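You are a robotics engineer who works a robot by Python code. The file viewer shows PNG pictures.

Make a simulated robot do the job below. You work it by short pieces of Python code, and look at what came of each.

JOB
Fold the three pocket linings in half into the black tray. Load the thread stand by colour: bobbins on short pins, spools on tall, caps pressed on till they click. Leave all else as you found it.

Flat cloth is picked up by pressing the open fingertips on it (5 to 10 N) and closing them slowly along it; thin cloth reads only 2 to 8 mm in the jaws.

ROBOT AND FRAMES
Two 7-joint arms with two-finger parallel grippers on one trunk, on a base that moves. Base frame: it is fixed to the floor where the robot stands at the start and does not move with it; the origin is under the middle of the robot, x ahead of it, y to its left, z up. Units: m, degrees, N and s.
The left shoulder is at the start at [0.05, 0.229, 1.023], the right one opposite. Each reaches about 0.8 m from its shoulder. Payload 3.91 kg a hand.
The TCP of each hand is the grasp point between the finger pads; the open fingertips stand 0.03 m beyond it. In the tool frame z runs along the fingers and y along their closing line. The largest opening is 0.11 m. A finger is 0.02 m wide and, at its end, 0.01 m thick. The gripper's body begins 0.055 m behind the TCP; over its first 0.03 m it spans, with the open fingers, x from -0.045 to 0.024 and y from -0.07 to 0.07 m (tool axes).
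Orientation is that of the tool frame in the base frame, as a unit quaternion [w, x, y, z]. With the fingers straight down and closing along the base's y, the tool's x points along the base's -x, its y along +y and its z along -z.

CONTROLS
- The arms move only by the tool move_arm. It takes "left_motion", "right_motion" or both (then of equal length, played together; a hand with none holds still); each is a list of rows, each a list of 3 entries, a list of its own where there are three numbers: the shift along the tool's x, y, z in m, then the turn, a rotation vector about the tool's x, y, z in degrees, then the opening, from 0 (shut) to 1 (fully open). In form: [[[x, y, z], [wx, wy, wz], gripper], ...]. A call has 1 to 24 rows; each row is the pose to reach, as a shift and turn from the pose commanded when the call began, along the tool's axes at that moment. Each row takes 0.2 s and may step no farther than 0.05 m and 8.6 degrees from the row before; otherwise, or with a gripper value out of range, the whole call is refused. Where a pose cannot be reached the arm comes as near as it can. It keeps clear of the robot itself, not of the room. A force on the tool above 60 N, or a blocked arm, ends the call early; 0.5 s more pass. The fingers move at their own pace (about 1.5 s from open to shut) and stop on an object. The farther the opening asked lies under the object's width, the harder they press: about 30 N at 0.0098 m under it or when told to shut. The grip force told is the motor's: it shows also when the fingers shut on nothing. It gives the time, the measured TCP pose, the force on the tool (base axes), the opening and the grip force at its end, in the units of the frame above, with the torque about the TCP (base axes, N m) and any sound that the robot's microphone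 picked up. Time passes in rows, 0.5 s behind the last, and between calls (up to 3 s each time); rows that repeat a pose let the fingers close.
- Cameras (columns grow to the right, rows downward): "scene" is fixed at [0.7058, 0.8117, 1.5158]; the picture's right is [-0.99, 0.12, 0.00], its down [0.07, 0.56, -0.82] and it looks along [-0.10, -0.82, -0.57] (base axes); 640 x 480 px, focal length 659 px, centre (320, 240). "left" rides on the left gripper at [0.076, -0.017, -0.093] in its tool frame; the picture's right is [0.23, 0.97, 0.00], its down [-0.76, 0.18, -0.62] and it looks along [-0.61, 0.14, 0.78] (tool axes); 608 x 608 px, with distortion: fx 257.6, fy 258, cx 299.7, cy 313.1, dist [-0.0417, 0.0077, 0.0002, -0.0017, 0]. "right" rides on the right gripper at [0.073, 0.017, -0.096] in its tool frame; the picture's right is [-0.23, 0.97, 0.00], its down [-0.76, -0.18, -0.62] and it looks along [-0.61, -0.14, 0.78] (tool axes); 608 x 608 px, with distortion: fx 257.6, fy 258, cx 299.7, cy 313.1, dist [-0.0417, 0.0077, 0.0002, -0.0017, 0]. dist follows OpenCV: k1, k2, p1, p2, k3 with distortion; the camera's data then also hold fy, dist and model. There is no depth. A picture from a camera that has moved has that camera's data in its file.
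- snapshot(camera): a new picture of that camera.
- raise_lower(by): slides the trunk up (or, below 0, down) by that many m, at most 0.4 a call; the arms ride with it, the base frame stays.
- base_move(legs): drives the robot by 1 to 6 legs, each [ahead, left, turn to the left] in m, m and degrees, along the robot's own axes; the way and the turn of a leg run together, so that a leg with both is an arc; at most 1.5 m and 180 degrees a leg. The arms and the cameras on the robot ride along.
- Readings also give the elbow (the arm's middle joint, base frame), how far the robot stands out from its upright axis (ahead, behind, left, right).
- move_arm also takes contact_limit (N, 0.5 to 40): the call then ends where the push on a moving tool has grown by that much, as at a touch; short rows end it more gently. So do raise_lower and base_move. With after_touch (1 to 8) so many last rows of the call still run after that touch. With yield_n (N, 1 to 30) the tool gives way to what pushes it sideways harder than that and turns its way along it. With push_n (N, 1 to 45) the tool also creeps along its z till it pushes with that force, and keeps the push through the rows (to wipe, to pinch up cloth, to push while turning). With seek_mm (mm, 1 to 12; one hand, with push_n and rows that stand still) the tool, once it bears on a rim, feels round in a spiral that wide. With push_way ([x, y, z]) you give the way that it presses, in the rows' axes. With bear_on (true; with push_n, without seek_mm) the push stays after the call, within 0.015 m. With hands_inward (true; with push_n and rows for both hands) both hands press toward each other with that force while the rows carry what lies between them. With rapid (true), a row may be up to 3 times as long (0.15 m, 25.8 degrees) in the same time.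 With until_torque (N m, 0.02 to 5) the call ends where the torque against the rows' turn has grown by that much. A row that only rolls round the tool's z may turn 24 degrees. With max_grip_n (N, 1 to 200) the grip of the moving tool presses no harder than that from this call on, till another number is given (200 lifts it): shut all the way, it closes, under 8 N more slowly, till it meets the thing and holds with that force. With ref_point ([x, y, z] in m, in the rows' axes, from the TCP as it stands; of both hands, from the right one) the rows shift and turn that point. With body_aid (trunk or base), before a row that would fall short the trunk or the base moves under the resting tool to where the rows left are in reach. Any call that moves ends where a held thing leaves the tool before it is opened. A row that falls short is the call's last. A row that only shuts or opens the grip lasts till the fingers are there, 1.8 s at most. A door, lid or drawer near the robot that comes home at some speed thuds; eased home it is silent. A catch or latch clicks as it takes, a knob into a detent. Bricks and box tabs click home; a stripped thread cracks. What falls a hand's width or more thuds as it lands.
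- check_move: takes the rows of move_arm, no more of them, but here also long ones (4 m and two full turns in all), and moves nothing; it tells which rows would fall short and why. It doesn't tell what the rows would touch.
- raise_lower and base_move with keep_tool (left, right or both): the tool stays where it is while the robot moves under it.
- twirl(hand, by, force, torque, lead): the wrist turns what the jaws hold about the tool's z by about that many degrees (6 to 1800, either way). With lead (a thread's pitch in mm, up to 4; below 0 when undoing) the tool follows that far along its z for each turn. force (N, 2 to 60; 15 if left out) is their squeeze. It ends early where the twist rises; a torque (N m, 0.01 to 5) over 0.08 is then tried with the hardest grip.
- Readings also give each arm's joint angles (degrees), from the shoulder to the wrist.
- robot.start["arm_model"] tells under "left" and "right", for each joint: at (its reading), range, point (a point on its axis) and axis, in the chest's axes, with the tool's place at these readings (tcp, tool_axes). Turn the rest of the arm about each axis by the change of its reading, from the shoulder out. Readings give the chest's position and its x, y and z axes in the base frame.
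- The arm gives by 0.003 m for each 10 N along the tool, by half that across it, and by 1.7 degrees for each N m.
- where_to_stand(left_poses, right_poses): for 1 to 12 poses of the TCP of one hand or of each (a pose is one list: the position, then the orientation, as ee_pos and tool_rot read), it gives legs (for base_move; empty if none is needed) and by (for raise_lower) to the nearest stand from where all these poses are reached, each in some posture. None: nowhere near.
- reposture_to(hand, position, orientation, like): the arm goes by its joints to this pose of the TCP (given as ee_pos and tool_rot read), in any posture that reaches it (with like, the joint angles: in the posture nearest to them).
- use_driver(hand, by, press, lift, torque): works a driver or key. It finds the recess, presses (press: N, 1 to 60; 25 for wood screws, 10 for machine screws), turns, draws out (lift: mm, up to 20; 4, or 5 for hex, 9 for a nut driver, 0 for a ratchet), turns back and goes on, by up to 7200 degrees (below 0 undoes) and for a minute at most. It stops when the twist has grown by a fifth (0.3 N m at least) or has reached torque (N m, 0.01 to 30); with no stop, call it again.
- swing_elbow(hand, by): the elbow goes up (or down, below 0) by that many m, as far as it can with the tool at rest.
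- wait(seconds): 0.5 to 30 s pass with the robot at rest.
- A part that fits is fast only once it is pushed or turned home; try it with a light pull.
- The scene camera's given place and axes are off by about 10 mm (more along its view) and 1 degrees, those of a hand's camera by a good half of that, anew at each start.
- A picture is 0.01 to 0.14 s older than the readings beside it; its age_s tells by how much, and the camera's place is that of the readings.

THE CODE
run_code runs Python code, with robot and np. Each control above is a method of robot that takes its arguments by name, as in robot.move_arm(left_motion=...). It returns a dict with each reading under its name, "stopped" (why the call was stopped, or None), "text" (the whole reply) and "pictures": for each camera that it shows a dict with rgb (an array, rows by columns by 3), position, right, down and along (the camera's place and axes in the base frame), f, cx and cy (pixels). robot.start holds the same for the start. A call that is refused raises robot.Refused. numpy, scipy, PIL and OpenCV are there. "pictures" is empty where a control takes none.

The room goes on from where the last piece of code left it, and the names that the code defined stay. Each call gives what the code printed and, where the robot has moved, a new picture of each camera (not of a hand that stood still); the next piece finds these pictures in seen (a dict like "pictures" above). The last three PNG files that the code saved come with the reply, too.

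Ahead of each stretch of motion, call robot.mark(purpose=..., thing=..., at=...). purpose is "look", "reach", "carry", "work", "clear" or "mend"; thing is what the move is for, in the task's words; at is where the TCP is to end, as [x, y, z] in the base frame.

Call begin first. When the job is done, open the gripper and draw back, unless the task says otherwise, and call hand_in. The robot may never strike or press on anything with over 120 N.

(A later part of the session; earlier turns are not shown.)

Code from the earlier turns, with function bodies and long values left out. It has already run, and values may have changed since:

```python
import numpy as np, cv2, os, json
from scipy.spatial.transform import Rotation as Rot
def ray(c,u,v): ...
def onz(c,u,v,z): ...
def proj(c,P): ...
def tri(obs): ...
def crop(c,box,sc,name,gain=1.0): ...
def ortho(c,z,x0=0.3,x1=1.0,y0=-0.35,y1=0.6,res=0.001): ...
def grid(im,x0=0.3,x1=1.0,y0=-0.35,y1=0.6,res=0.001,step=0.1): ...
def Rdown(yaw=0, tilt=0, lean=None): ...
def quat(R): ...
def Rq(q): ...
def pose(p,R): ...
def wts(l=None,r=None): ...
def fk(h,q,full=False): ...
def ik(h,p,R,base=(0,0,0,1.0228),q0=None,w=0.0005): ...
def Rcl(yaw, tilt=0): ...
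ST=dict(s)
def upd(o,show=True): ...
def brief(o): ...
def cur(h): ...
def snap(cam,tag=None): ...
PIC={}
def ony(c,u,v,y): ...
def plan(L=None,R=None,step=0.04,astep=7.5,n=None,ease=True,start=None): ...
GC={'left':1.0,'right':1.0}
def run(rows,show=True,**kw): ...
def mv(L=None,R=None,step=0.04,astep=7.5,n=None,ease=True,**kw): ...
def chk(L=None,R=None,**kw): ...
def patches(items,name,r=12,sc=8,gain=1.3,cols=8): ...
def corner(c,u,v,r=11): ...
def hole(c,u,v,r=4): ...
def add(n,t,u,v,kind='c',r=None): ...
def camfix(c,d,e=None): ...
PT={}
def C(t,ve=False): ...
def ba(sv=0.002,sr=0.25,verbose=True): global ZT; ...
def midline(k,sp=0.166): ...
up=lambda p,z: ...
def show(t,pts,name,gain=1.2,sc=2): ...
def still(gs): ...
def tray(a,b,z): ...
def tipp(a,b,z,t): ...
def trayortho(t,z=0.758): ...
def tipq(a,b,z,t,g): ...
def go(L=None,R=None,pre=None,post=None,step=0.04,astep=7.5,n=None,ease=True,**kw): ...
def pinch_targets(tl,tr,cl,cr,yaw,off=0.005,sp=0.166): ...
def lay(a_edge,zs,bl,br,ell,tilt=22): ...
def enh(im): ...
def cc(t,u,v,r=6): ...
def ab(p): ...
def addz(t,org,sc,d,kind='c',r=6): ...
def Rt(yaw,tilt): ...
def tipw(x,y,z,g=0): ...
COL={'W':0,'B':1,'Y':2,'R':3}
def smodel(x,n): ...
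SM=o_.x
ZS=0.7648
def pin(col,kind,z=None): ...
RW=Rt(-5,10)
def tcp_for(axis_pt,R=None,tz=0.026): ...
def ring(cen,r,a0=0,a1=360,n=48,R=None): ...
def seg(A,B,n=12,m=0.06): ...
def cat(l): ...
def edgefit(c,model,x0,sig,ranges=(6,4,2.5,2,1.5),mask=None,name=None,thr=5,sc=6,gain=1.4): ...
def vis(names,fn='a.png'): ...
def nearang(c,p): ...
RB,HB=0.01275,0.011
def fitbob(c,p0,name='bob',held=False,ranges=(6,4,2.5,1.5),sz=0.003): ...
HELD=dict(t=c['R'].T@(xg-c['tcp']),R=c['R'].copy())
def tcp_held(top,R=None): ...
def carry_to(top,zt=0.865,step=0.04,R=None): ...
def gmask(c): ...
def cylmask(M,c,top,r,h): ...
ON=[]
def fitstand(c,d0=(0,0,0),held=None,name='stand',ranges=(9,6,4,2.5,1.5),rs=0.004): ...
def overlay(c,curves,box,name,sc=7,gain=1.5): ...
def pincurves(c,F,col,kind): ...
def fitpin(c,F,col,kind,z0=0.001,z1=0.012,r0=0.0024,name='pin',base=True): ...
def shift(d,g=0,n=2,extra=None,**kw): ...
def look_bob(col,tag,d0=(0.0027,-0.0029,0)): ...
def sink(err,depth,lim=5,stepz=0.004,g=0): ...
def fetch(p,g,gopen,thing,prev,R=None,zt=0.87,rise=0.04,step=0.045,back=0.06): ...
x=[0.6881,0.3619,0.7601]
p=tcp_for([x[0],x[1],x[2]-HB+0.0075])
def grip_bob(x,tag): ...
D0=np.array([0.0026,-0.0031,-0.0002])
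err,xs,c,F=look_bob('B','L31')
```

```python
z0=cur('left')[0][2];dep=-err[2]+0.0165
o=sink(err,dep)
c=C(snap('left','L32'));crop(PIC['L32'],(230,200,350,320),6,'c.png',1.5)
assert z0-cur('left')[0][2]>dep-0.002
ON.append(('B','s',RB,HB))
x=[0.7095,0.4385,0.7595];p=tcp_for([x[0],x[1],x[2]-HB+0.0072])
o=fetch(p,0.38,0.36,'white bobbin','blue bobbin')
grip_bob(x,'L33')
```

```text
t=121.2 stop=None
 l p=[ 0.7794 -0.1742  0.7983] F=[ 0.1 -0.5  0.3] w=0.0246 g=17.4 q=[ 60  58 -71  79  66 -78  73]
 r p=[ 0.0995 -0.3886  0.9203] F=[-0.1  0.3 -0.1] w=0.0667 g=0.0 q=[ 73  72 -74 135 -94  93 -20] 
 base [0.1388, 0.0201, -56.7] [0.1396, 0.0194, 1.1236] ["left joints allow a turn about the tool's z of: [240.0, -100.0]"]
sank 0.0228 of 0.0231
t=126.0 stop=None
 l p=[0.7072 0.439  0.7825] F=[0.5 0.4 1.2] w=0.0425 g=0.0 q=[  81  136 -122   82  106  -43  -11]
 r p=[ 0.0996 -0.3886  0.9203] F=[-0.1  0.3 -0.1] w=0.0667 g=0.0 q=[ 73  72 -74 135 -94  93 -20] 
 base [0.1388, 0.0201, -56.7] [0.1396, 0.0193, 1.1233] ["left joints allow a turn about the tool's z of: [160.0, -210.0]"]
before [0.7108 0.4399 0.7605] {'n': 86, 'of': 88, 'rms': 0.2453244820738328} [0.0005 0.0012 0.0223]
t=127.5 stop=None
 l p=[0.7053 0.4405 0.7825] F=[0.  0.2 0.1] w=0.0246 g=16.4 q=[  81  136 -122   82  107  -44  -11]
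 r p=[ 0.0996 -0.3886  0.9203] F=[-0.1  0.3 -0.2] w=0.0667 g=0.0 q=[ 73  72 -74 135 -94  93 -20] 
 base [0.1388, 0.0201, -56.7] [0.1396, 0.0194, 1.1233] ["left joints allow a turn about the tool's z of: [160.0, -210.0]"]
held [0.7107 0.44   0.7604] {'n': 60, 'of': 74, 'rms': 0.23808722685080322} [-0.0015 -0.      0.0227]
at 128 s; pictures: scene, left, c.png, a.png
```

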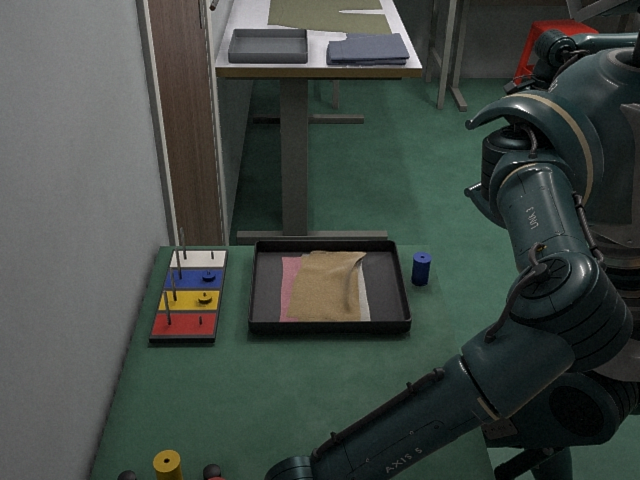

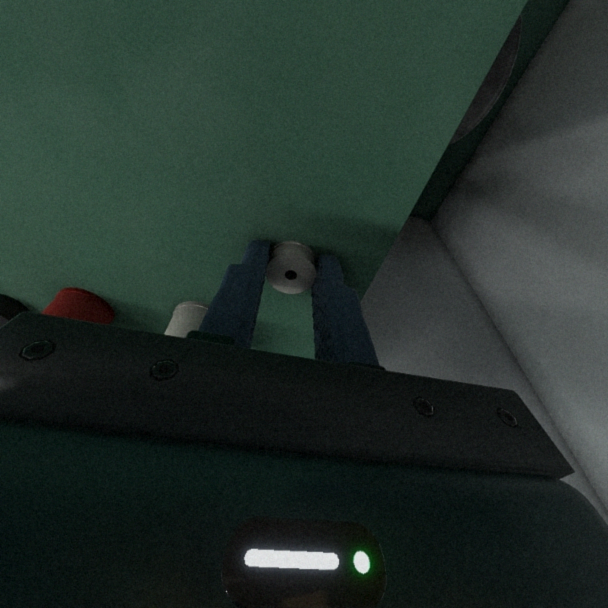

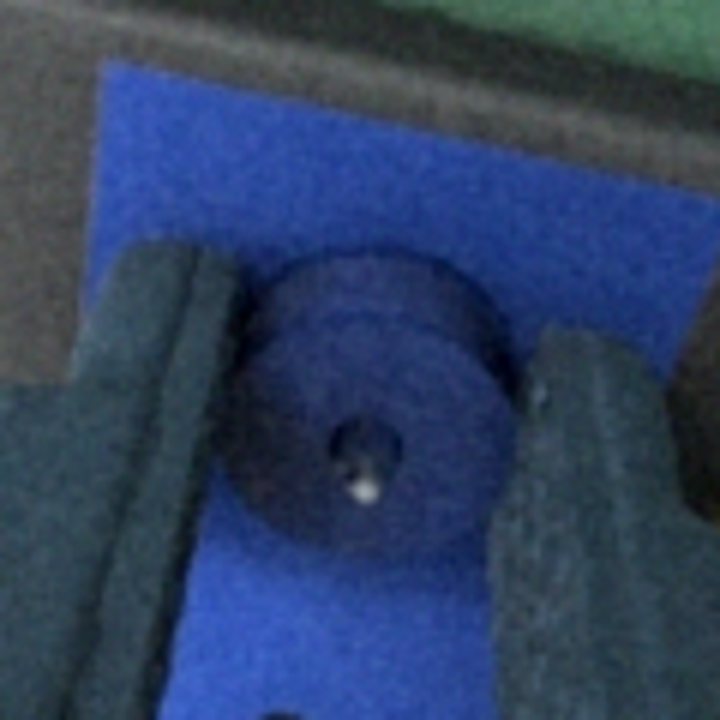

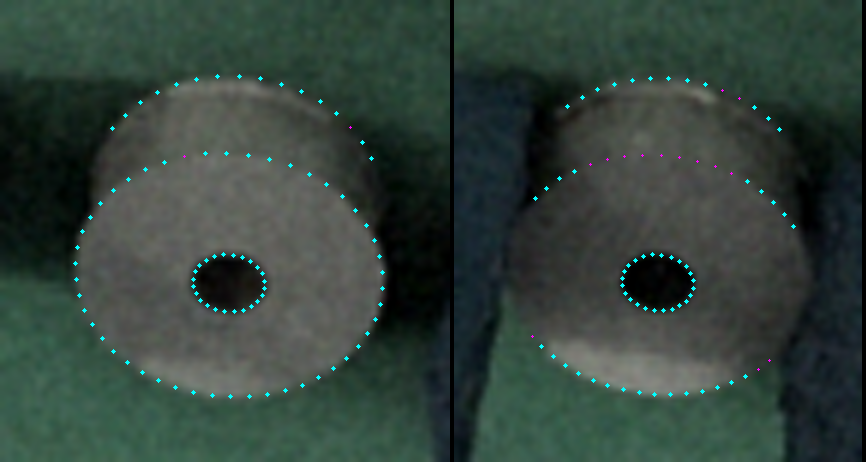

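```python
D0=np.array([0.0019,-0.0031,-0.0005])
robot.mark(purpose='carry',thing='white bobbin',at=[0.774,-0.237,0.797])
o=carry_to(pin('W','s',0.7815+HB+0.007)+D0,zt=0.87,step=0.047)
err,xs,c,F=look_bob('W','L34');vis(['bob','stand'],'b.png')
assert np.abs(err[:2]).max()<0.0025 and err[2]<-0.004
z0=cur('left')[0][2];dep=-err[2]+0.0165
o=sink(err,dep)
c=C(snap('left','L35'));crop(PIC['L35'],(230,200,350,320),6,'c.png',1.2)
```

```text
t=131.8 stop=None
 l p=[ 0.7724 -0.237   0.8201] F=[0.  0.2 0.2] w=0.0246 g=17.0 q=[ 64  47 -68  70  64 -83  72]
 r p=[ 0.0996 -0.3885  0.9204] F=[ 0.1  0.5 -0.1] w=0.0667 g=0.0 q=[ 73  72 -74 135 -94  93 -20] 
 base [0.1388, 0.0201, -56.7] [0.1399, 0.0192, 1.1232] ["left joints allow a turn about the tool's z of: [240.0, -100.0]"]
held [-0.0017  0.0002  0.0228] {'n': 69, 'of': 74, 'rms': 0.2264173333862727} 
stand [ 0.0019 -0.003  -0.0007 -0.0041  0.0123  0.0032] {'n': 149, 'of': 224, 'rms': 0.22692562561806712} 
tip - hole [ 0.8478  0.3207 -6.1782] mm
t=133.5 stop=None
 l p=[ 0.7731 -0.236   0.7973] F=[ 0.1 -0.2 -0.3] w=0.0246 g=17.1 q=[ 62  46 -69  68  63 -80  72]
 r p=[ 0.0995 -0.3886  0.9203] F=[-0.1  0.3 -0.2] w=0.0667 g=0.1 q=[ 73  72 -74 135 -94  93 -20] 
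 base [0.1388, 0.0201, -56.7] [0.1399, 0.0192, 1.1232] ["left joints allow a turn about the tool's z of: [240.0, -100.0]"]
sank 0.0228 of 0.0227
at 133 s; pictures: scene, left, b.png, c.png
```

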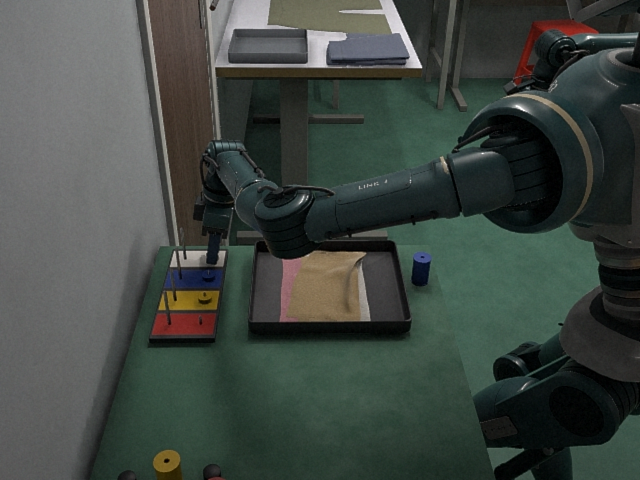

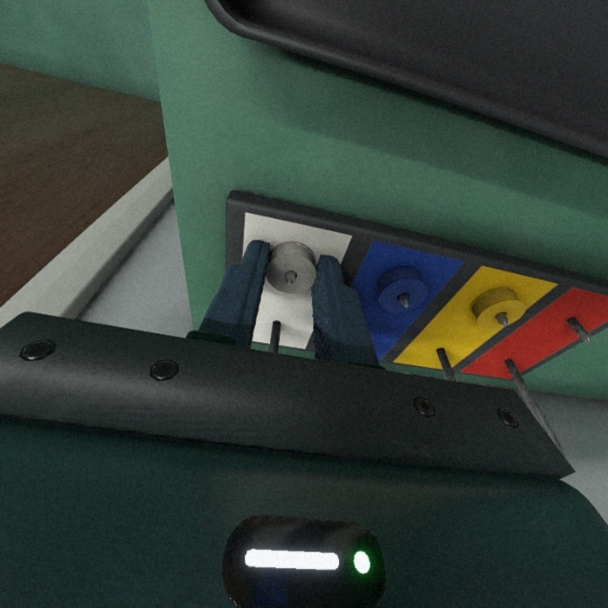

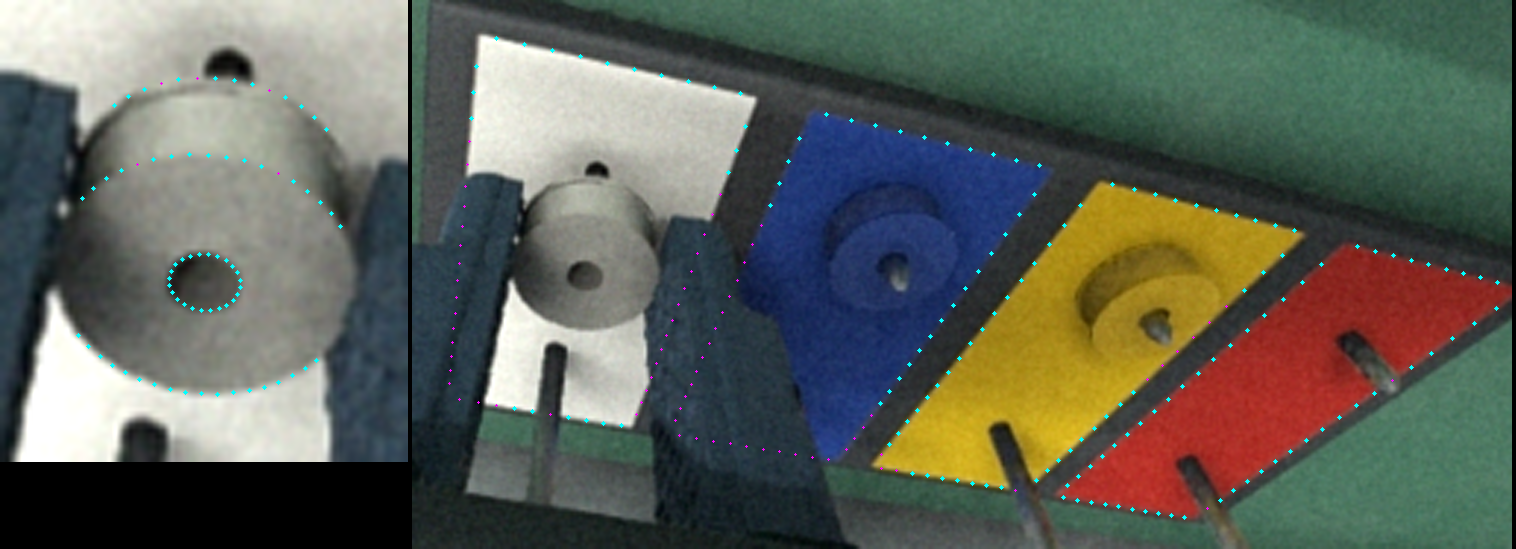

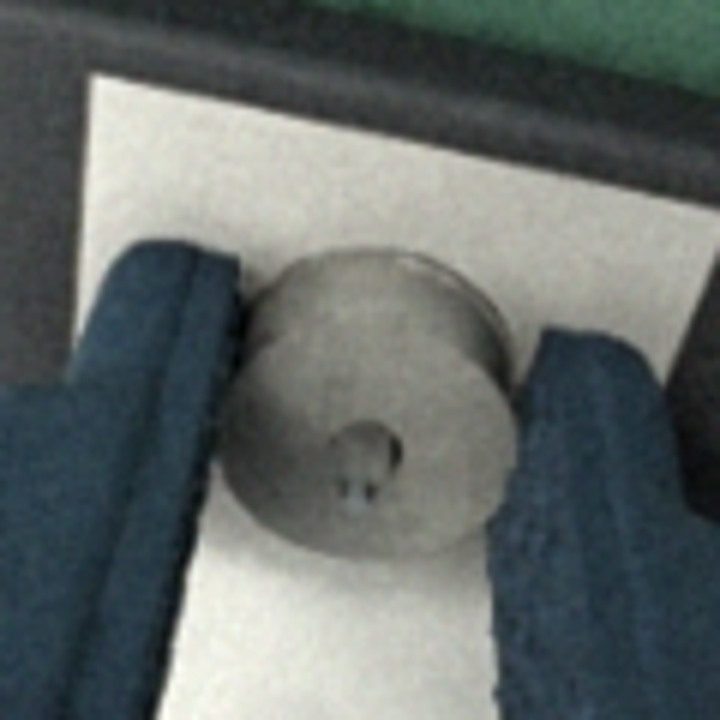

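```python
ON.append(('W','s',RB,HB))
c=C('L2',True);xr,i=fitbob(c,onz(c,346,334.3,0.762),ranges=(2,1.5),sz=0.0002);print(xr,i)
x=np.array([xr[0]+0.005,xr[1],0.760]);p=tcp_for([x[0],x[1],x[2]-HB+0.0072]);p[2]=0.803
o=fetch(p,0.36,0.36,'red bobbin','white bobbin',zt=0.875)
c=C(snap('left','L36'));x,i=fitbob(c,x,ranges=(9,6,4,2.5,1.5));print(x,i);vis(['bob'])
```

```text
[0.8507 0.3727 0.7619] {'n': 88, 'of': 88, 'rms': 0.2027547838555014}
t=138.1 stop=None
 l p=[0.849  0.373  0.8038] F=[0. 0. 0.] w=0.0398 g=0.1 q=[  71  110 -116   60  123  -48  -10]
 r p=[ 0.0996 -0.3886  0.9203] F=[ 0.   0.4 -0.2] w=0.0667 g=0.1 q=[ 73  72 -74 135 -94  93 -20] 
 base [0.1388, 0.0201, -56.7] [0.1399, 0.0192, 1.1237] ["left joints allow a turn about the tool's z of: [160.0, -200.0]"]
[0.8587 0.3729 0.7593] {'n': 84, 'of': 88, 'rms': 0.18194752634553626}
at 138 s; pictures: scene, left, a.png
```

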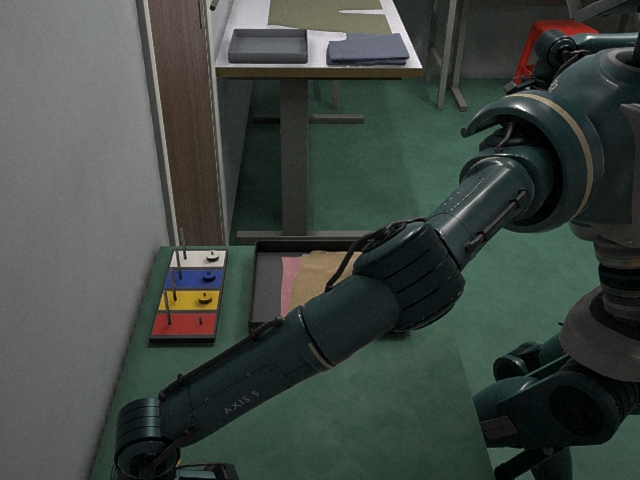

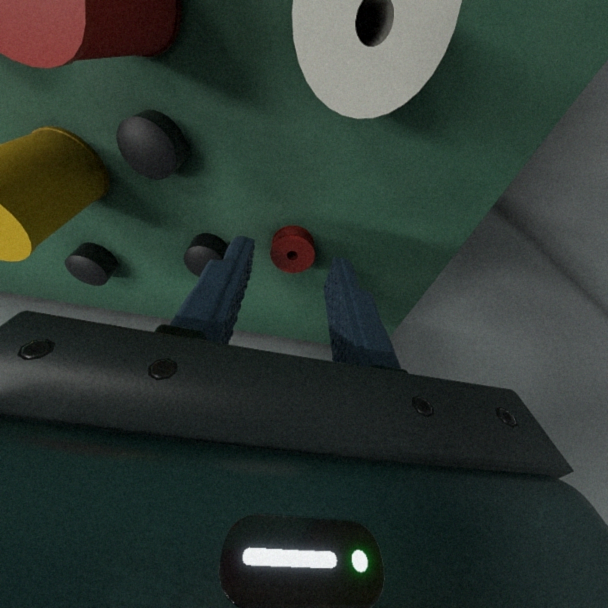

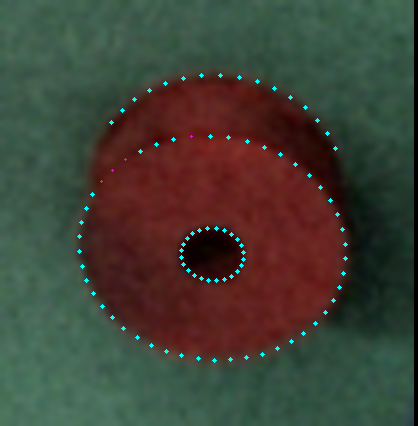

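```python
p=x-RW@np.array([-0.0012,0,0.0227])
o=go([(p,RW,0.36)],step=0.008,contact_limit=3)
grip_bob(x,'L37')
D0=np.array([0.003,-0.003,0])
robot.mark(purpose='carry',thing='red bobbin',at=[0.791,-0.049,0.797])
o=carry_to(pin('R','s',0.7815+HB+0.007)+D0,zt=0.88,step=0.045)
err,xs,c,F=look_bob('R','L38');vis(['bob','stand'],'b.png')
assert np.abs(err[:2]).max()<0.0025 and err[2]<-0.004
z0=cur('left')[0][2];dep=-err[2]+0.0165
o=sink(err,dep)
c=C(snap('left','L39'));crop(PIC['L39'],(230,200,350,320),6,'c.png',1.4)
```

```text
t=139.6 stop=None
 l p=[0.8533 0.3735 0.782 ] F=[-0.1  0.2  0. ] w=0.0398 g=0.0 q=[  76  106 -124   55  128  -46  -14]
 r p=[ 0.0995 -0.3886  0.9203] F=[-0.1  0.4 -0.3] w=0.0667 g=0.1 q=[ 73  72 -74 135 -94  93 -20] 
 base [0.1388, 0.0201, -56.7] [0.1398, 0.0191, 1.1237] ["left joints allow a turn about the tool's z of: [160.0, -200.0]"]
before [0.8586 0.373  0.7597] {'n': 87, 'of': 88, 'rms': 0.22317727575412902} [-0.0013  0.0001  0.0229]
t=140.7 stop=None
 l p=[0.8534 0.3734 0.7819] F=[ 0.  -0.2 -0.1] w=0.0238 g=17.3 q=[  76  106 -124   55  128  -46  -14]
 r p=[ 0.0996 -0.3886  0.9203] F=[ 0.   0.4 -0.4] w=0.0667 g=0.0 q=[ 73  72 -74 135 -94  93 -20] 
 base [0.1388, 0.0201, -56.7] [0.1399, 0.0192, 1.1237] ["left joints allow a turn about the tool's z of: [160.0, -200.0]"]
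held [0.8589 0.3725 0.7597] {'n': 67, 'of': 74, 'rms': 0.17384128282431088} [-0.0016 -0.0003  0.0228]
t=143.8 stop=None
 l p=[ 0.7929 -0.0497  0.8197] F=[0.  0.1 0. ] w=0.0238 g=16.9 q=[ 51  80 -66  94  72 -72  68]
 r p=[ 0.0996 -0.3886  0.9204] F=[-0.1  0.2 -0.2] w=0.0667 g=0.1 q=[ 73  72 -74 135 -95  93 -20] 
 base [0.1388, 0.0201, -56.7] [0.1397, 0.0192, 1.1243] ["left joints allow a turn about the tool's z of: [240.0, -100.0]"]
held [-0.0014  0.0002  0.0226] {'n': 69, 'of': 74, 'rms': 0.2681338141820764} 
stand [ 0.0026 -0.0024 -0.001  -0.0069  0.0136  0.0024] {'n': 129, 'of': 224, 'rms': 0.26383266779605613} 
tip - hole [-2.6017  0.9212 -6.2371] mm
Traceback (most recent call last):
  File "code61", line 9, in <module>
    assert np.abs(err[:2]).max()<0.0025 and err[2]<-0.004
           ^^^^^^^^^^^^^^^^^^^^^^^^^^^^^^^^^^^^^^^^^^^^^^
AssertionError
at 144 s; pictures: scene, left, a.png, b.png
```

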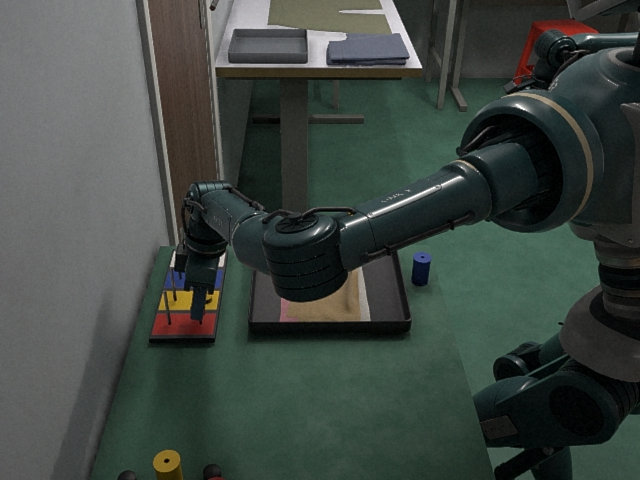

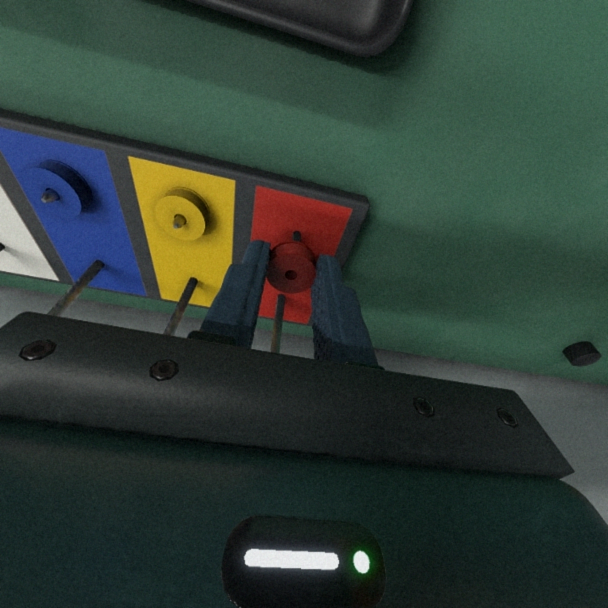

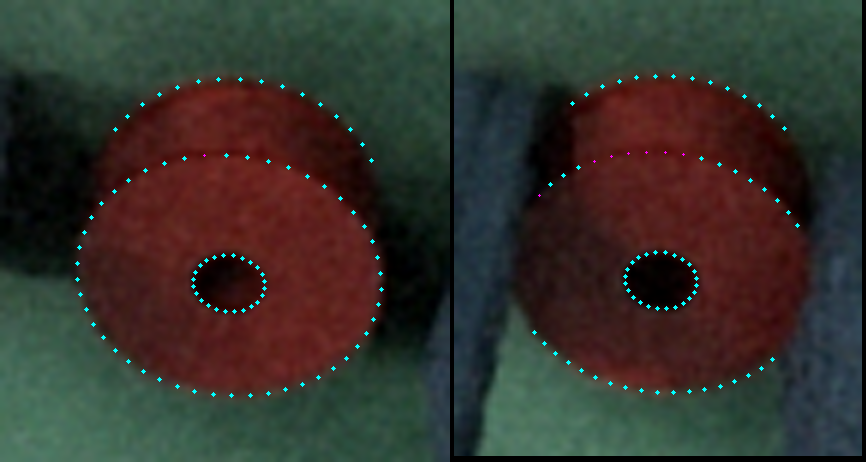

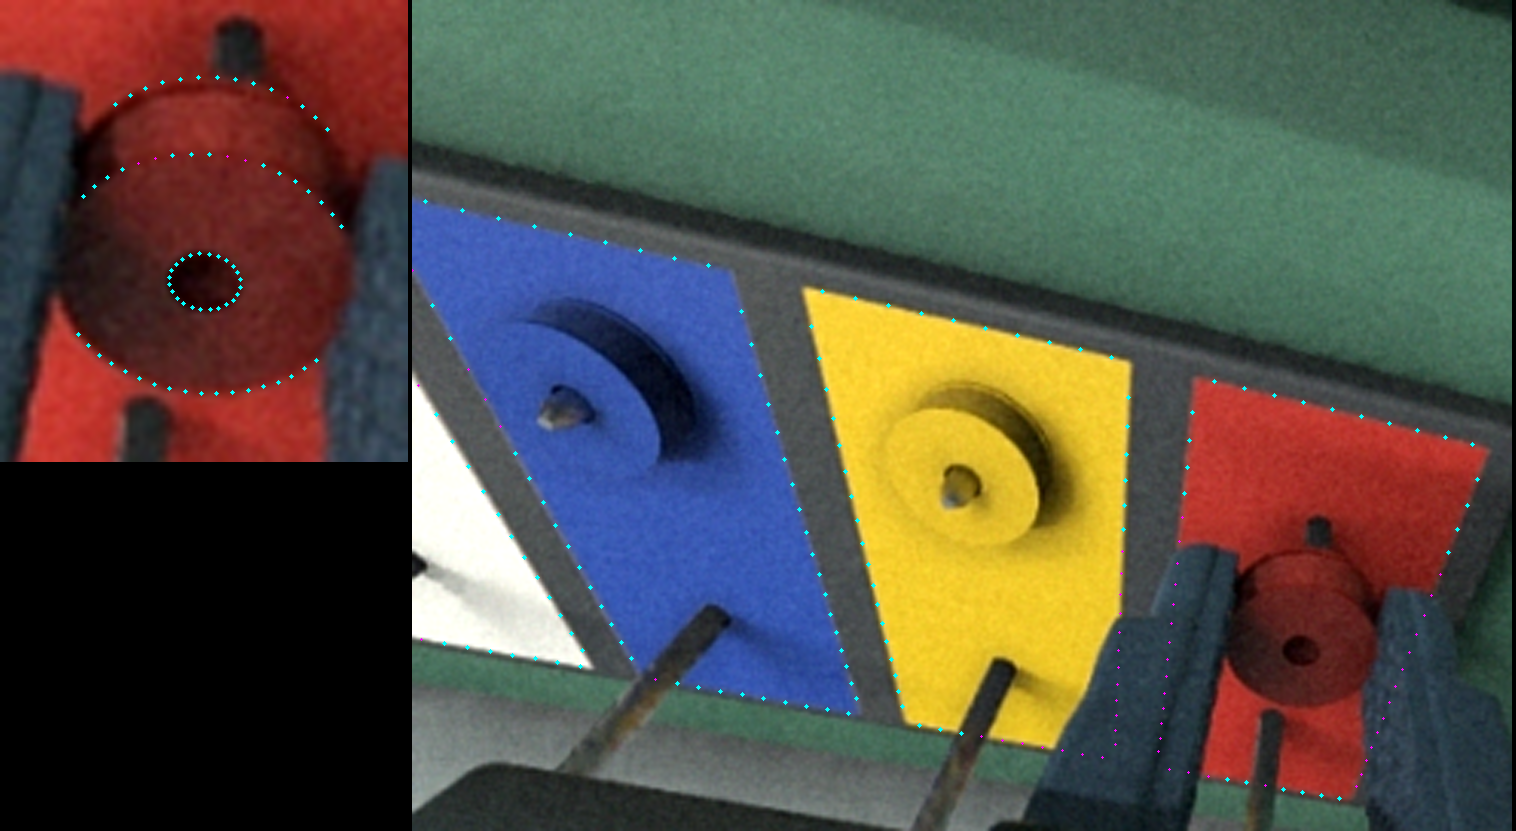

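```python
print(fitpin(c,F,'R','s',z1=0.003))
z0=cur('left')[0][2];dep=-err[2]+0.0165
o=sink(err,dep,stepz=0.0033)
c=C(snap('left','L39'));crop(PIC['L39'],(230,200,350,320),6,'c.png',1.4)
```

```text
(array([-0.0001,  0.0001,  0.0024]), {'n': 30, 'of': 30, 'rms': 0.12084506037017127})
t=145.5 stop=None
 l p=[ 0.7901 -0.048   0.7976] F=[ 0.4 -0.5  0. ] w=0.0238 g=17.4 q=[ 49  79 -67  93  71 -68  69]
 r p=[ 0.0996 -0.3886  0.9203] F=[ 0.   0.2 -0.3] w=0.0667 g=0.0 q=[ 73  72 -74 135 -95  93 -20] 
 base [0.1388, 0.0201, -56.7] [0.1397, 0.0191, 1.1243] ["left joints allow a turn about the tool's z of: [240.0, -100.0]"]
sank 0.0221 of 0.0227
at 146 s; pictures: scene, left, c.png
```

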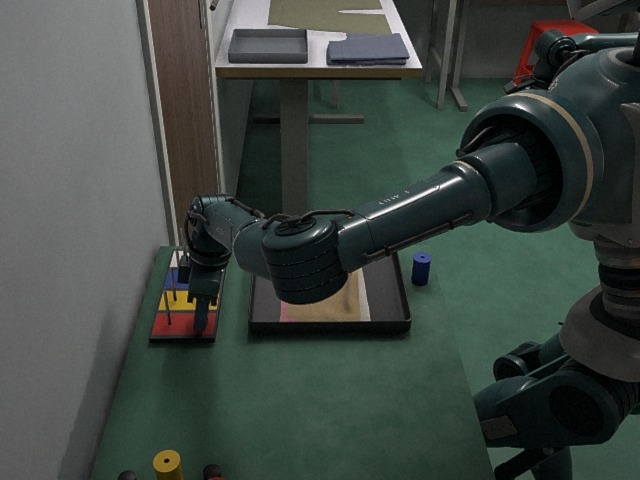

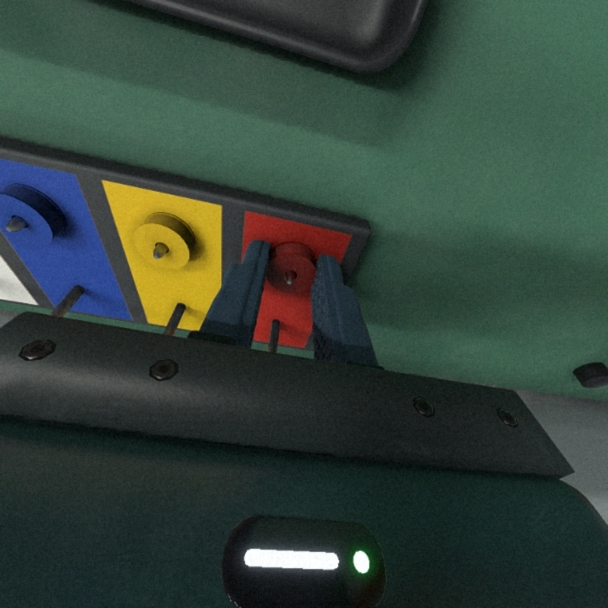

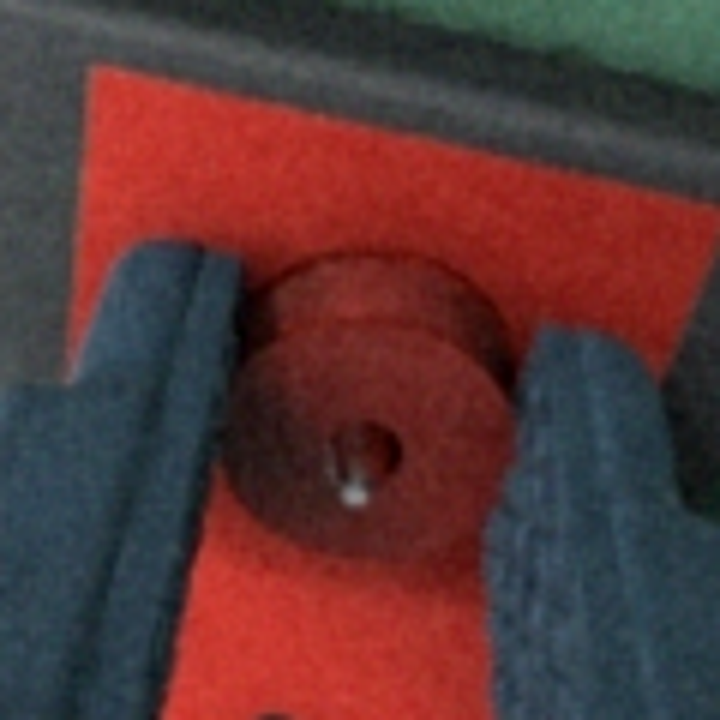

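```python
ON.append(('R','s',RB,HB))
RS,HS=0.016,0.055
def axisR(tx,ty): return Rot.from_rotvec([tx,ty,0]).as_matrix()
def sides(c,top,A,r,z0,z1,n=10):
    out=[];d=c['position']-top;d=d-A[:,2]*(d@A[:,2]);D=np.linalg.norm(d);d/=D;e=np.cross(A[:,2],d);cs=r/D;sn=np.sqrt(1-cs*cs)
    for s_ in(-1,1):
        o=r*(cs*d+s_*sn*e);out.append(seg(top+o-A[:,2]*z0,top+o-A[:,2]*z1,n))
    return out
x=np.array([PT['spR'][0]+0.005,PT['spR'][1],0.8045]);p=x-RW@np.array([-0.0025,0,0.005])
o=fetch(p+[0,0,0.012],0.46,0.36,'red spool','red bobbin',zt=0.885,back=0.05)
c=C(snap('left','L40'));a=nearang(c,x)
m=lambda x:cat([ring([x[0],x[1],0.8045],x[2]),ring([x[0],x[1],0.8045],x[3],n=24),ring([x[0],x[1],0.8045-x[4]],x[2],a-60,a+60,16)])
x_,i=edgefit(c,m,[x[0],x[1],0.016,0.0035,0.055],[.004,.004,.002,.001,.003],ranges=(9,6,3,2,1.5),name='sp');print(x_,i)
c2=C('L16',True);p2=PT['spY'];a2=nearang(c2,p2)
m=lambda x:cat([ring([x[0],x[1],p2[2]],x[2]),ring([x[0],x[1],p2[2]],x[3],n=24),ring([x[0],x[1],p2[2]-x[4]],x[2],a2-50,a2+50,16)])
print(edgefit(c2,m,[p2[0],p2[1],0.016,0.0035,0.055],[.004,.004,.002,.001,.003],ranges=(6,3,2,1.5),name='sp2'));vis(['sp','sp2'])
```

```text
t=148.9 stop=None
 l p=[0.7638 0.3088 0.8213] F=[ 0.1 -0.3 -0.3] w=0.0491 g=0.0 q=[  62  124 -106   95  102  -42   16]
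 r p=[ 0.0995 -0.3886  0.9204] F=[ 0.2  0.4 -0.2] w=0.0667 g=0.2 q=[ 73  72 -74 135 -94  93 -20] 
 base [0.1388, 0.0201, -56.7] [0.1397, 0.0192, 1.1238] ["left joints allow a turn about the tool's z of: [190.0, -190.0]"]
[0.7656 0.3071 0.0168 0.0038 0.056 ] {'n': 79, 'of': 88, 'rms': 0.23843534728776325}
(array([0.8225, 0.2597, 0.0169, 0.0038, 0.053 ]), {'n': 76, 'of': 88, 'rms': 0.2489190697689416})
at 149 s; pictures: scene, left, a.png
```

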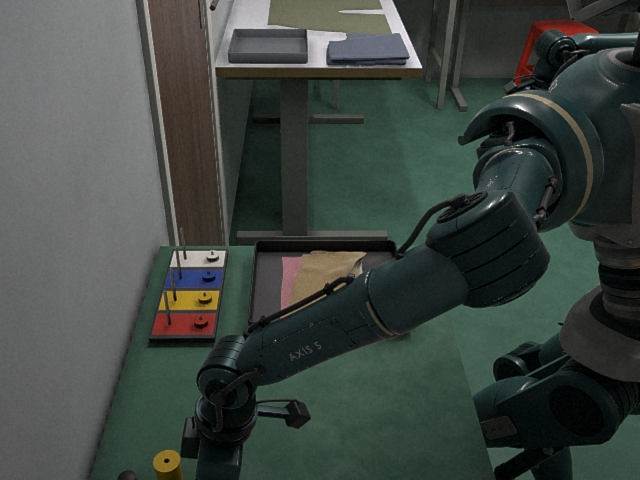

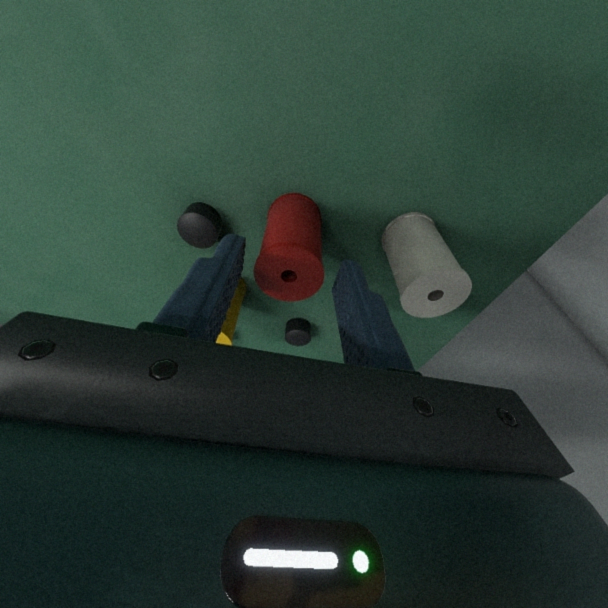

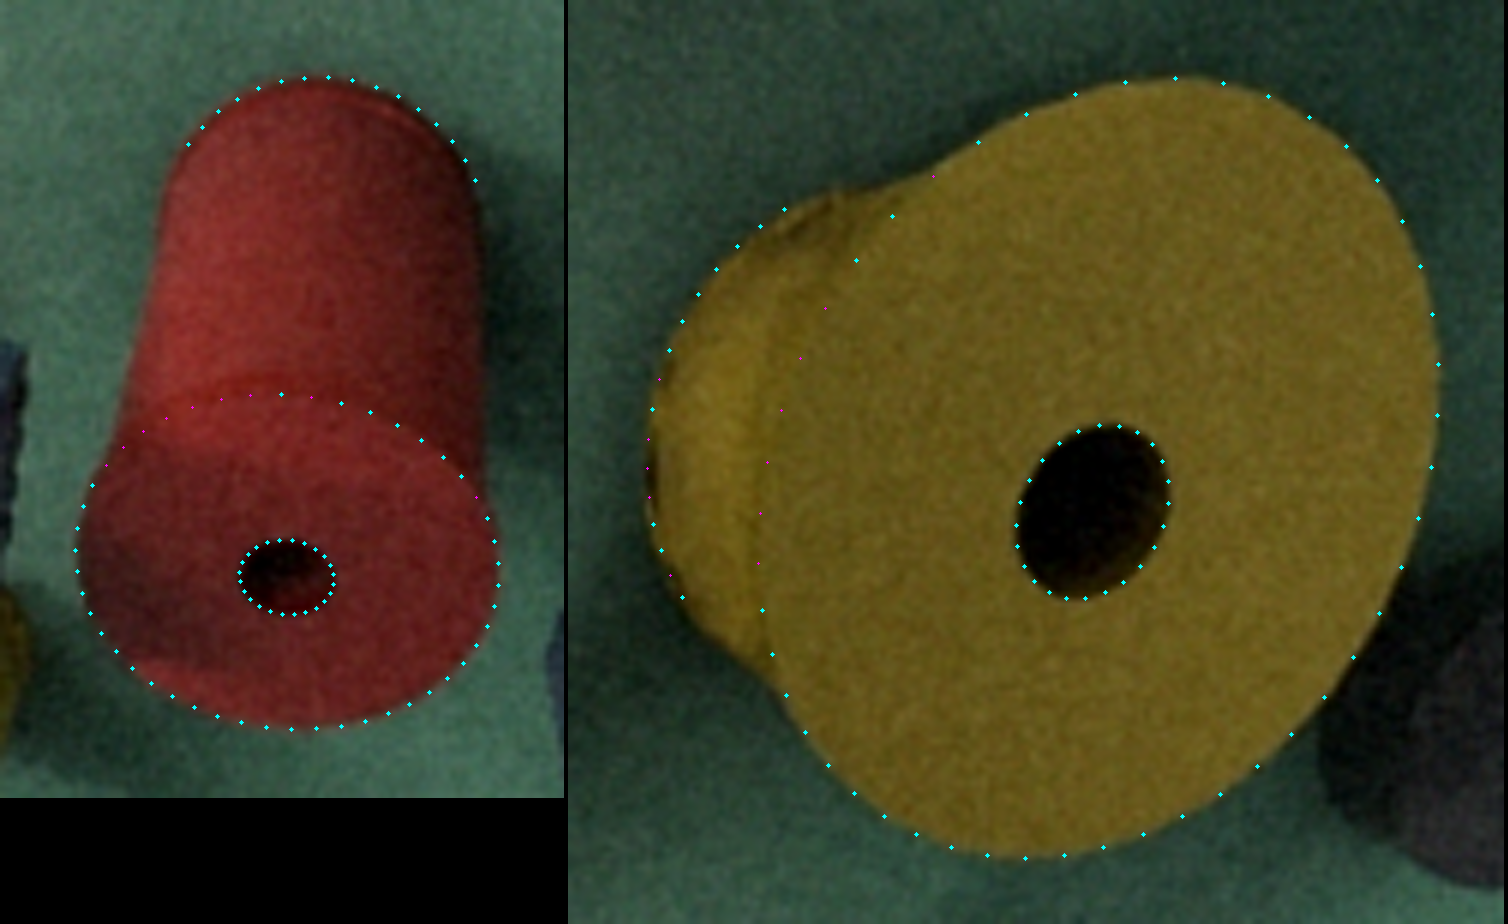

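```python
RS,HS=0.0168,0.0558
def fitspool(c,p0,name='sp',held=False,ranges=(6,4,2.5,1.5),sz=0.002,tilt=(0,0),st=0.006):
    a=nearang(c,p0)
    def m(x):
        A=axisR(x[3],x[4]);t=x[:3];b=t-A[:,2]*HS
        l=[ring(t,0.0038,n=24,R=A),ring(b,RS,a-60,a+60,24,R=A)]
        l+=[ring(t,RS,a+125,a+235,20,R=A)] if held else [ring(t,RS,a+70,a+290,36,R=A)]
        return cat(l)
    x,i=edgefit(c,m,np.r_[p0,tilt],[.004,.004,sz,st,st],ranges=ranges,name=name);return x[:3],axisR(x[3],x[4]),x[3:],i
def grip_spool(x,tag,ranges=(6,4,2.5,1.5)):
    c=C(snap('left',tag+'a'));x,A,tl,i=fitspool(c,np.array(x),'s0',ranges=ranges);t=c['R'].T@(x-c['tcp']);print('before',x,np.degrees(tl),i,t)
    want=np.array([-0.0025,0,0.005]);d=c['R']@(t-want)
    assert i['n']>60 and np.abs(d[:2]).max()<0.007 and abs(d[2])<0.02,d
    g=GC['left']
    if np.abs(d).max()>0.002:
        e=[round(float(v),5) for v in t-want];pre=[[[v*0.6 for v in e],[0,0,0],g]] if abs(d[2])>0.006 else []
        o=run(dict(left_motion=pre+[[e,[0,0,0],gg] for gg in(g-0.03,0,0,0)]),max_grip_n=25);t=want
    else: o=run(dict(left_motion=still([0,0])),max_grip_n=25)
    c=C(snap('left',tag));xg,A,tl,i=fitspool(c,c['tcp']+c['R']@(t*[1,0,1]),held=True,ranges=(4,2.5,1.5),sz=0.001,tilt=tl)
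    HELD.update(t=c['R'].T@(xg-c['tcp']),R=c['R'].copy(),A=c['R'].T@A[:,2]);print('held',xg,np.degrees(tl),i,HELD['t']);vis(['s0','sp'])
    assert 0.028<ST['left_width']<0.036 and i['n']>45
grip_spool([0.7656,0.3071,0.8045],'L41')
def carry_spool(col,d0,gap=0.008,zt=0.915,step=0.045,R=None):
    a,Ra=cur('left');R=HELD['R'] if R is None else R;e=tcp_held(pin(col,'t',0.8358+HS+gap)+d0,R);d=(e-a)*[1,1,0];d/=np.linalg.norm(d)
    return go([(up(a,a[2]+0.065),Ra,0),(up(a+0.05*d,zt),None,0),(up(e-0.05*d,max(zt,e[2]+0.012)),R,0),(e,R,0)],step=step)
robot.mark(purpose='carry',thing='red spool',at=[0.845,-0.053,0.825])
o=carry_spool('R',np.array([0.003,-0.0025,-0.001]))
c=C(snap('left','L42'))
```

```text
before [0.7657 0.3072 0.8045] [-0.3863  0.1795] {'n': 84, 'of': 84, 'rms': 0.15607996210729314} [ 0.0009 -0.0014  0.0169]
t=150.7 stop=None
 l p=[0.762  0.3066 0.8084] F=[ 0.2 -0.3 -0.3] w=0.0331 g=23.7 q=[  63  123 -108   94  102  -40   17]
 r p=[ 0.0996 -0.3886  0.9203] F=[ 0.1  0.4 -0.2] w=0.0667 g=0.1 q=[ 73  72 -74 135 -94  93 -20] 
 base [0.1388, 0.0201, -56.7] [0.1397, 0.0192, 1.1238] ["left joints allow a turn about the tool's z of: [190.0, -190.0]"]
held [0.7657 0.3063 0.8045] [-0.3156  0.3808] {'n': 68, 'of': 68, 'rms': 0.12538142056181628} [-0.003   0.      0.0044]
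t=153.5 stop=None
 l p=[ 0.8455 -0.0527  0.902 ] F=[-0.4 -0.5 -0.8] w=0.0331 g=23.7 q=[ 53  76 -51  84  73 -87  56]
 r p=[ 0.0996 -0.3886  0.9204] F=[ 0.   0.1 -0.5] w=0.0667 g=0.0 q=[ 73  72 -74 135 -95  93 -20] 
 base [0.1388, 0.0201, -56.7] [0.1397, 0.0192, 1.1245] ["left joints allow a turn about the tool's z of: [220.0, -110.0]"]
at 154 s; pictures: scene, left, a.png
```

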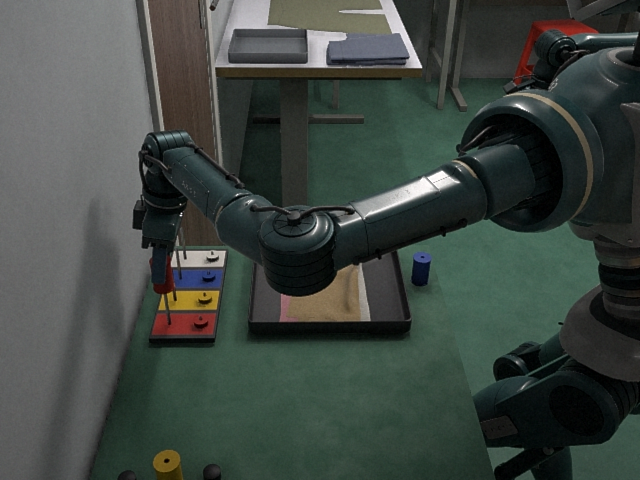

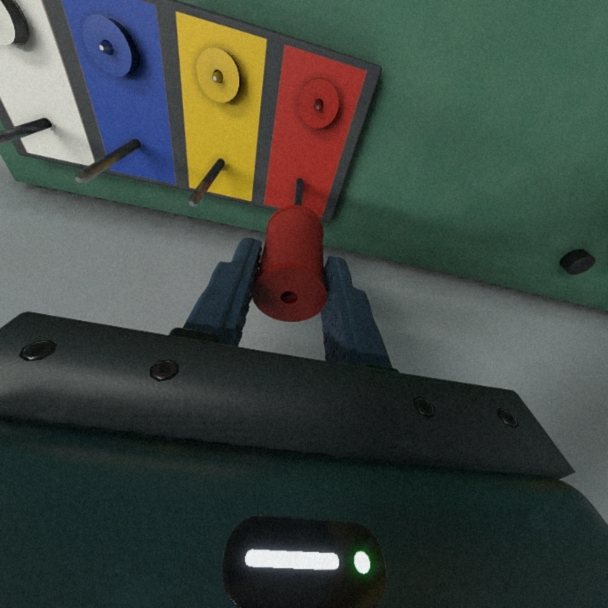

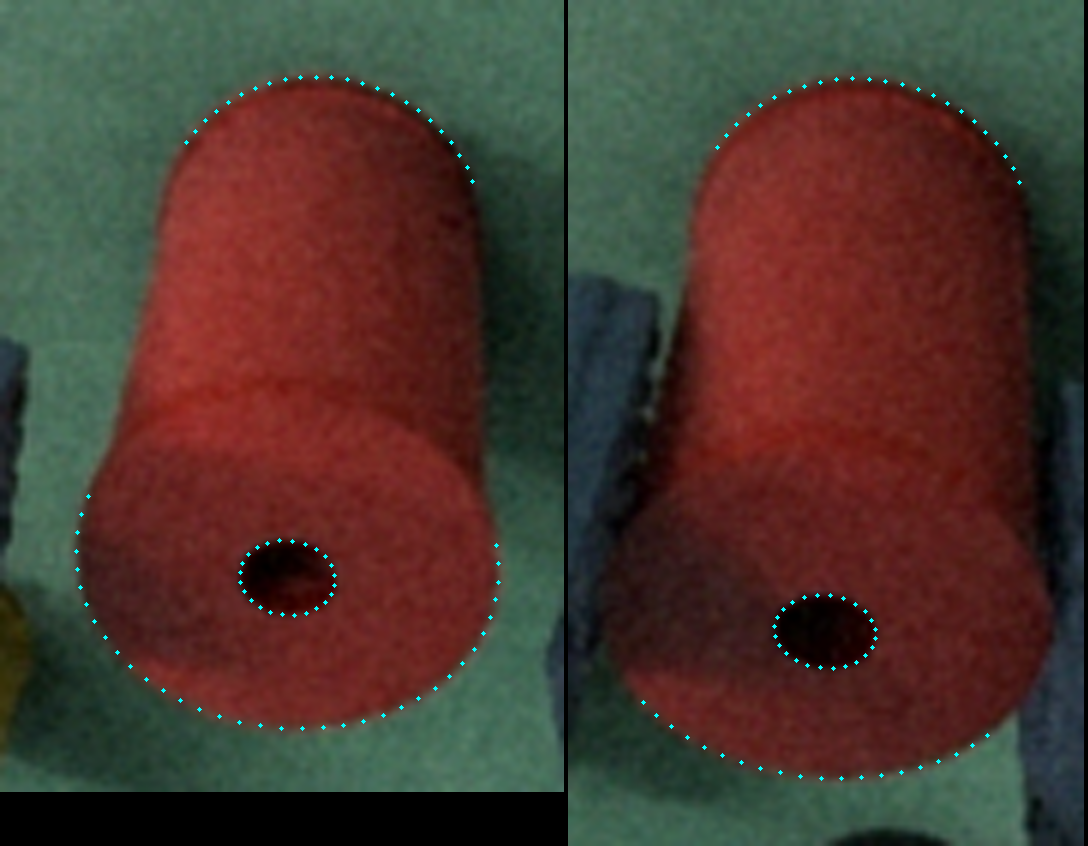

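```python
HT=0.071
def fitstand(c,d0=(0,0,0),held=None,name='stand',ranges=(9,6,4,2.5,1.5),rs=0.006,r0=(-0.005,0.010,0.002)):
    M=gmask(c);d0=np.array(d0,float)
    if held: cylmask(M,c,*held)
    for col,kind,r,h in ON: cylmask(M,c,pin(col,kind,ZS+h)+d0,r+0.002,h)
    M=cv2.dilate(M,np.ones((3,3),np.uint8));l=[]
    for col in COL:
        q=[np.r_[smodel(SM,'s%s_%s'%(col,k)),ZS] for k in('nr','nl','fl','fr')]
        l+=[seg(q[0],q[1],10),seg(q[1],q[2],18),seg(q[2],q[3],10),seg(q[3],q[0],18)]
    n1=len(cat(l)[0]);lp=[]
    for col in COL:
        if not any(o_[0]==col and o_[1]=='t' for o_ in ON): lp+=sides(c,pin(col,'t',ZS+HT),np.eye(3),0.0029,0.005,0.066,12)
    cen=c['tcp'].copy()
    X=lambda x,P:(P-cen)@Rot.from_rotvec(x[3:6]).as_matrix().T+cen+x[:3]
    mask=lambda u,P:M[np.clip(u[:,1].round().astype(int),0,607),np.clip(u[:,0].round().astype(int),0,607)]>0
    P0,T0=cat(l);x,i=edgefit(c,lambda x:(X(x,P0),T0),np.r_[d0,r0],[.004]*3+[rs]*3,ranges=ranges,mask=mask,name=name,gain=1.3)
    if lp:
        P0,T0=cat(l+lp);x1=x.copy();x,i=edgefit(c,lambda x:(X(x,P0),T0),x,[.004]*3+[rs]*3,ranges=(2,1.5,1.5),mask=mask,name=name,gain=1.3)
        i['pins moved it']=np.round((x-x1)[:3]*1000,2)
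    return (lambda P:X(x,np.array(P))),x,i
def look_spool(col,tag,d0=(0.003,-0.0025,-0.001)):
    c=C(snap('left',tag));a=c['R']@HELD['A']
    xh,A,tl,i=fitspool(c,c['tcp']+c['R']@HELD['t'],held=True,ranges=(3,2,1.5),sz=0.0003,tilt=(-a[1],a[0]))
    F,xs,j=fitstand(c,d0,held=(xh,RS,HS));tip=F(pin(col,'t',ZS+HT));err=tip-(xh-A[:,2]*HS)
    print('held',c['R'].T@(xh-c['tcp']),np.degrees(tl),i,'\nstand',xs[:3],np.degrees(xs[3:]),j,'\ntip - hole',err*1000,'mm');vis(['sp','stand'],'b.png');return err,xs,c,F,tl
err,xs,c,F,tl=look_spool('R','L43')
```

```text
held [-0.0029 -0.0004  0.0046] [-0.2656  0.5398] {'n': 68, 'of': 68, 'rms': 0.15665291825519084} 
stand [ 0.0031 -0.0023 -0.0003] [-0.4028  0.5966 -0.028 ] {'n': 242, 'of': 320, 'rms': 0.27148576305250866, 'pins moved it': array([-0.45, -0.02,  0.12])} 
tip - hole [ 0.0477 -0.004  -6.7117] mm
at 154 s; pictures: b.png
```

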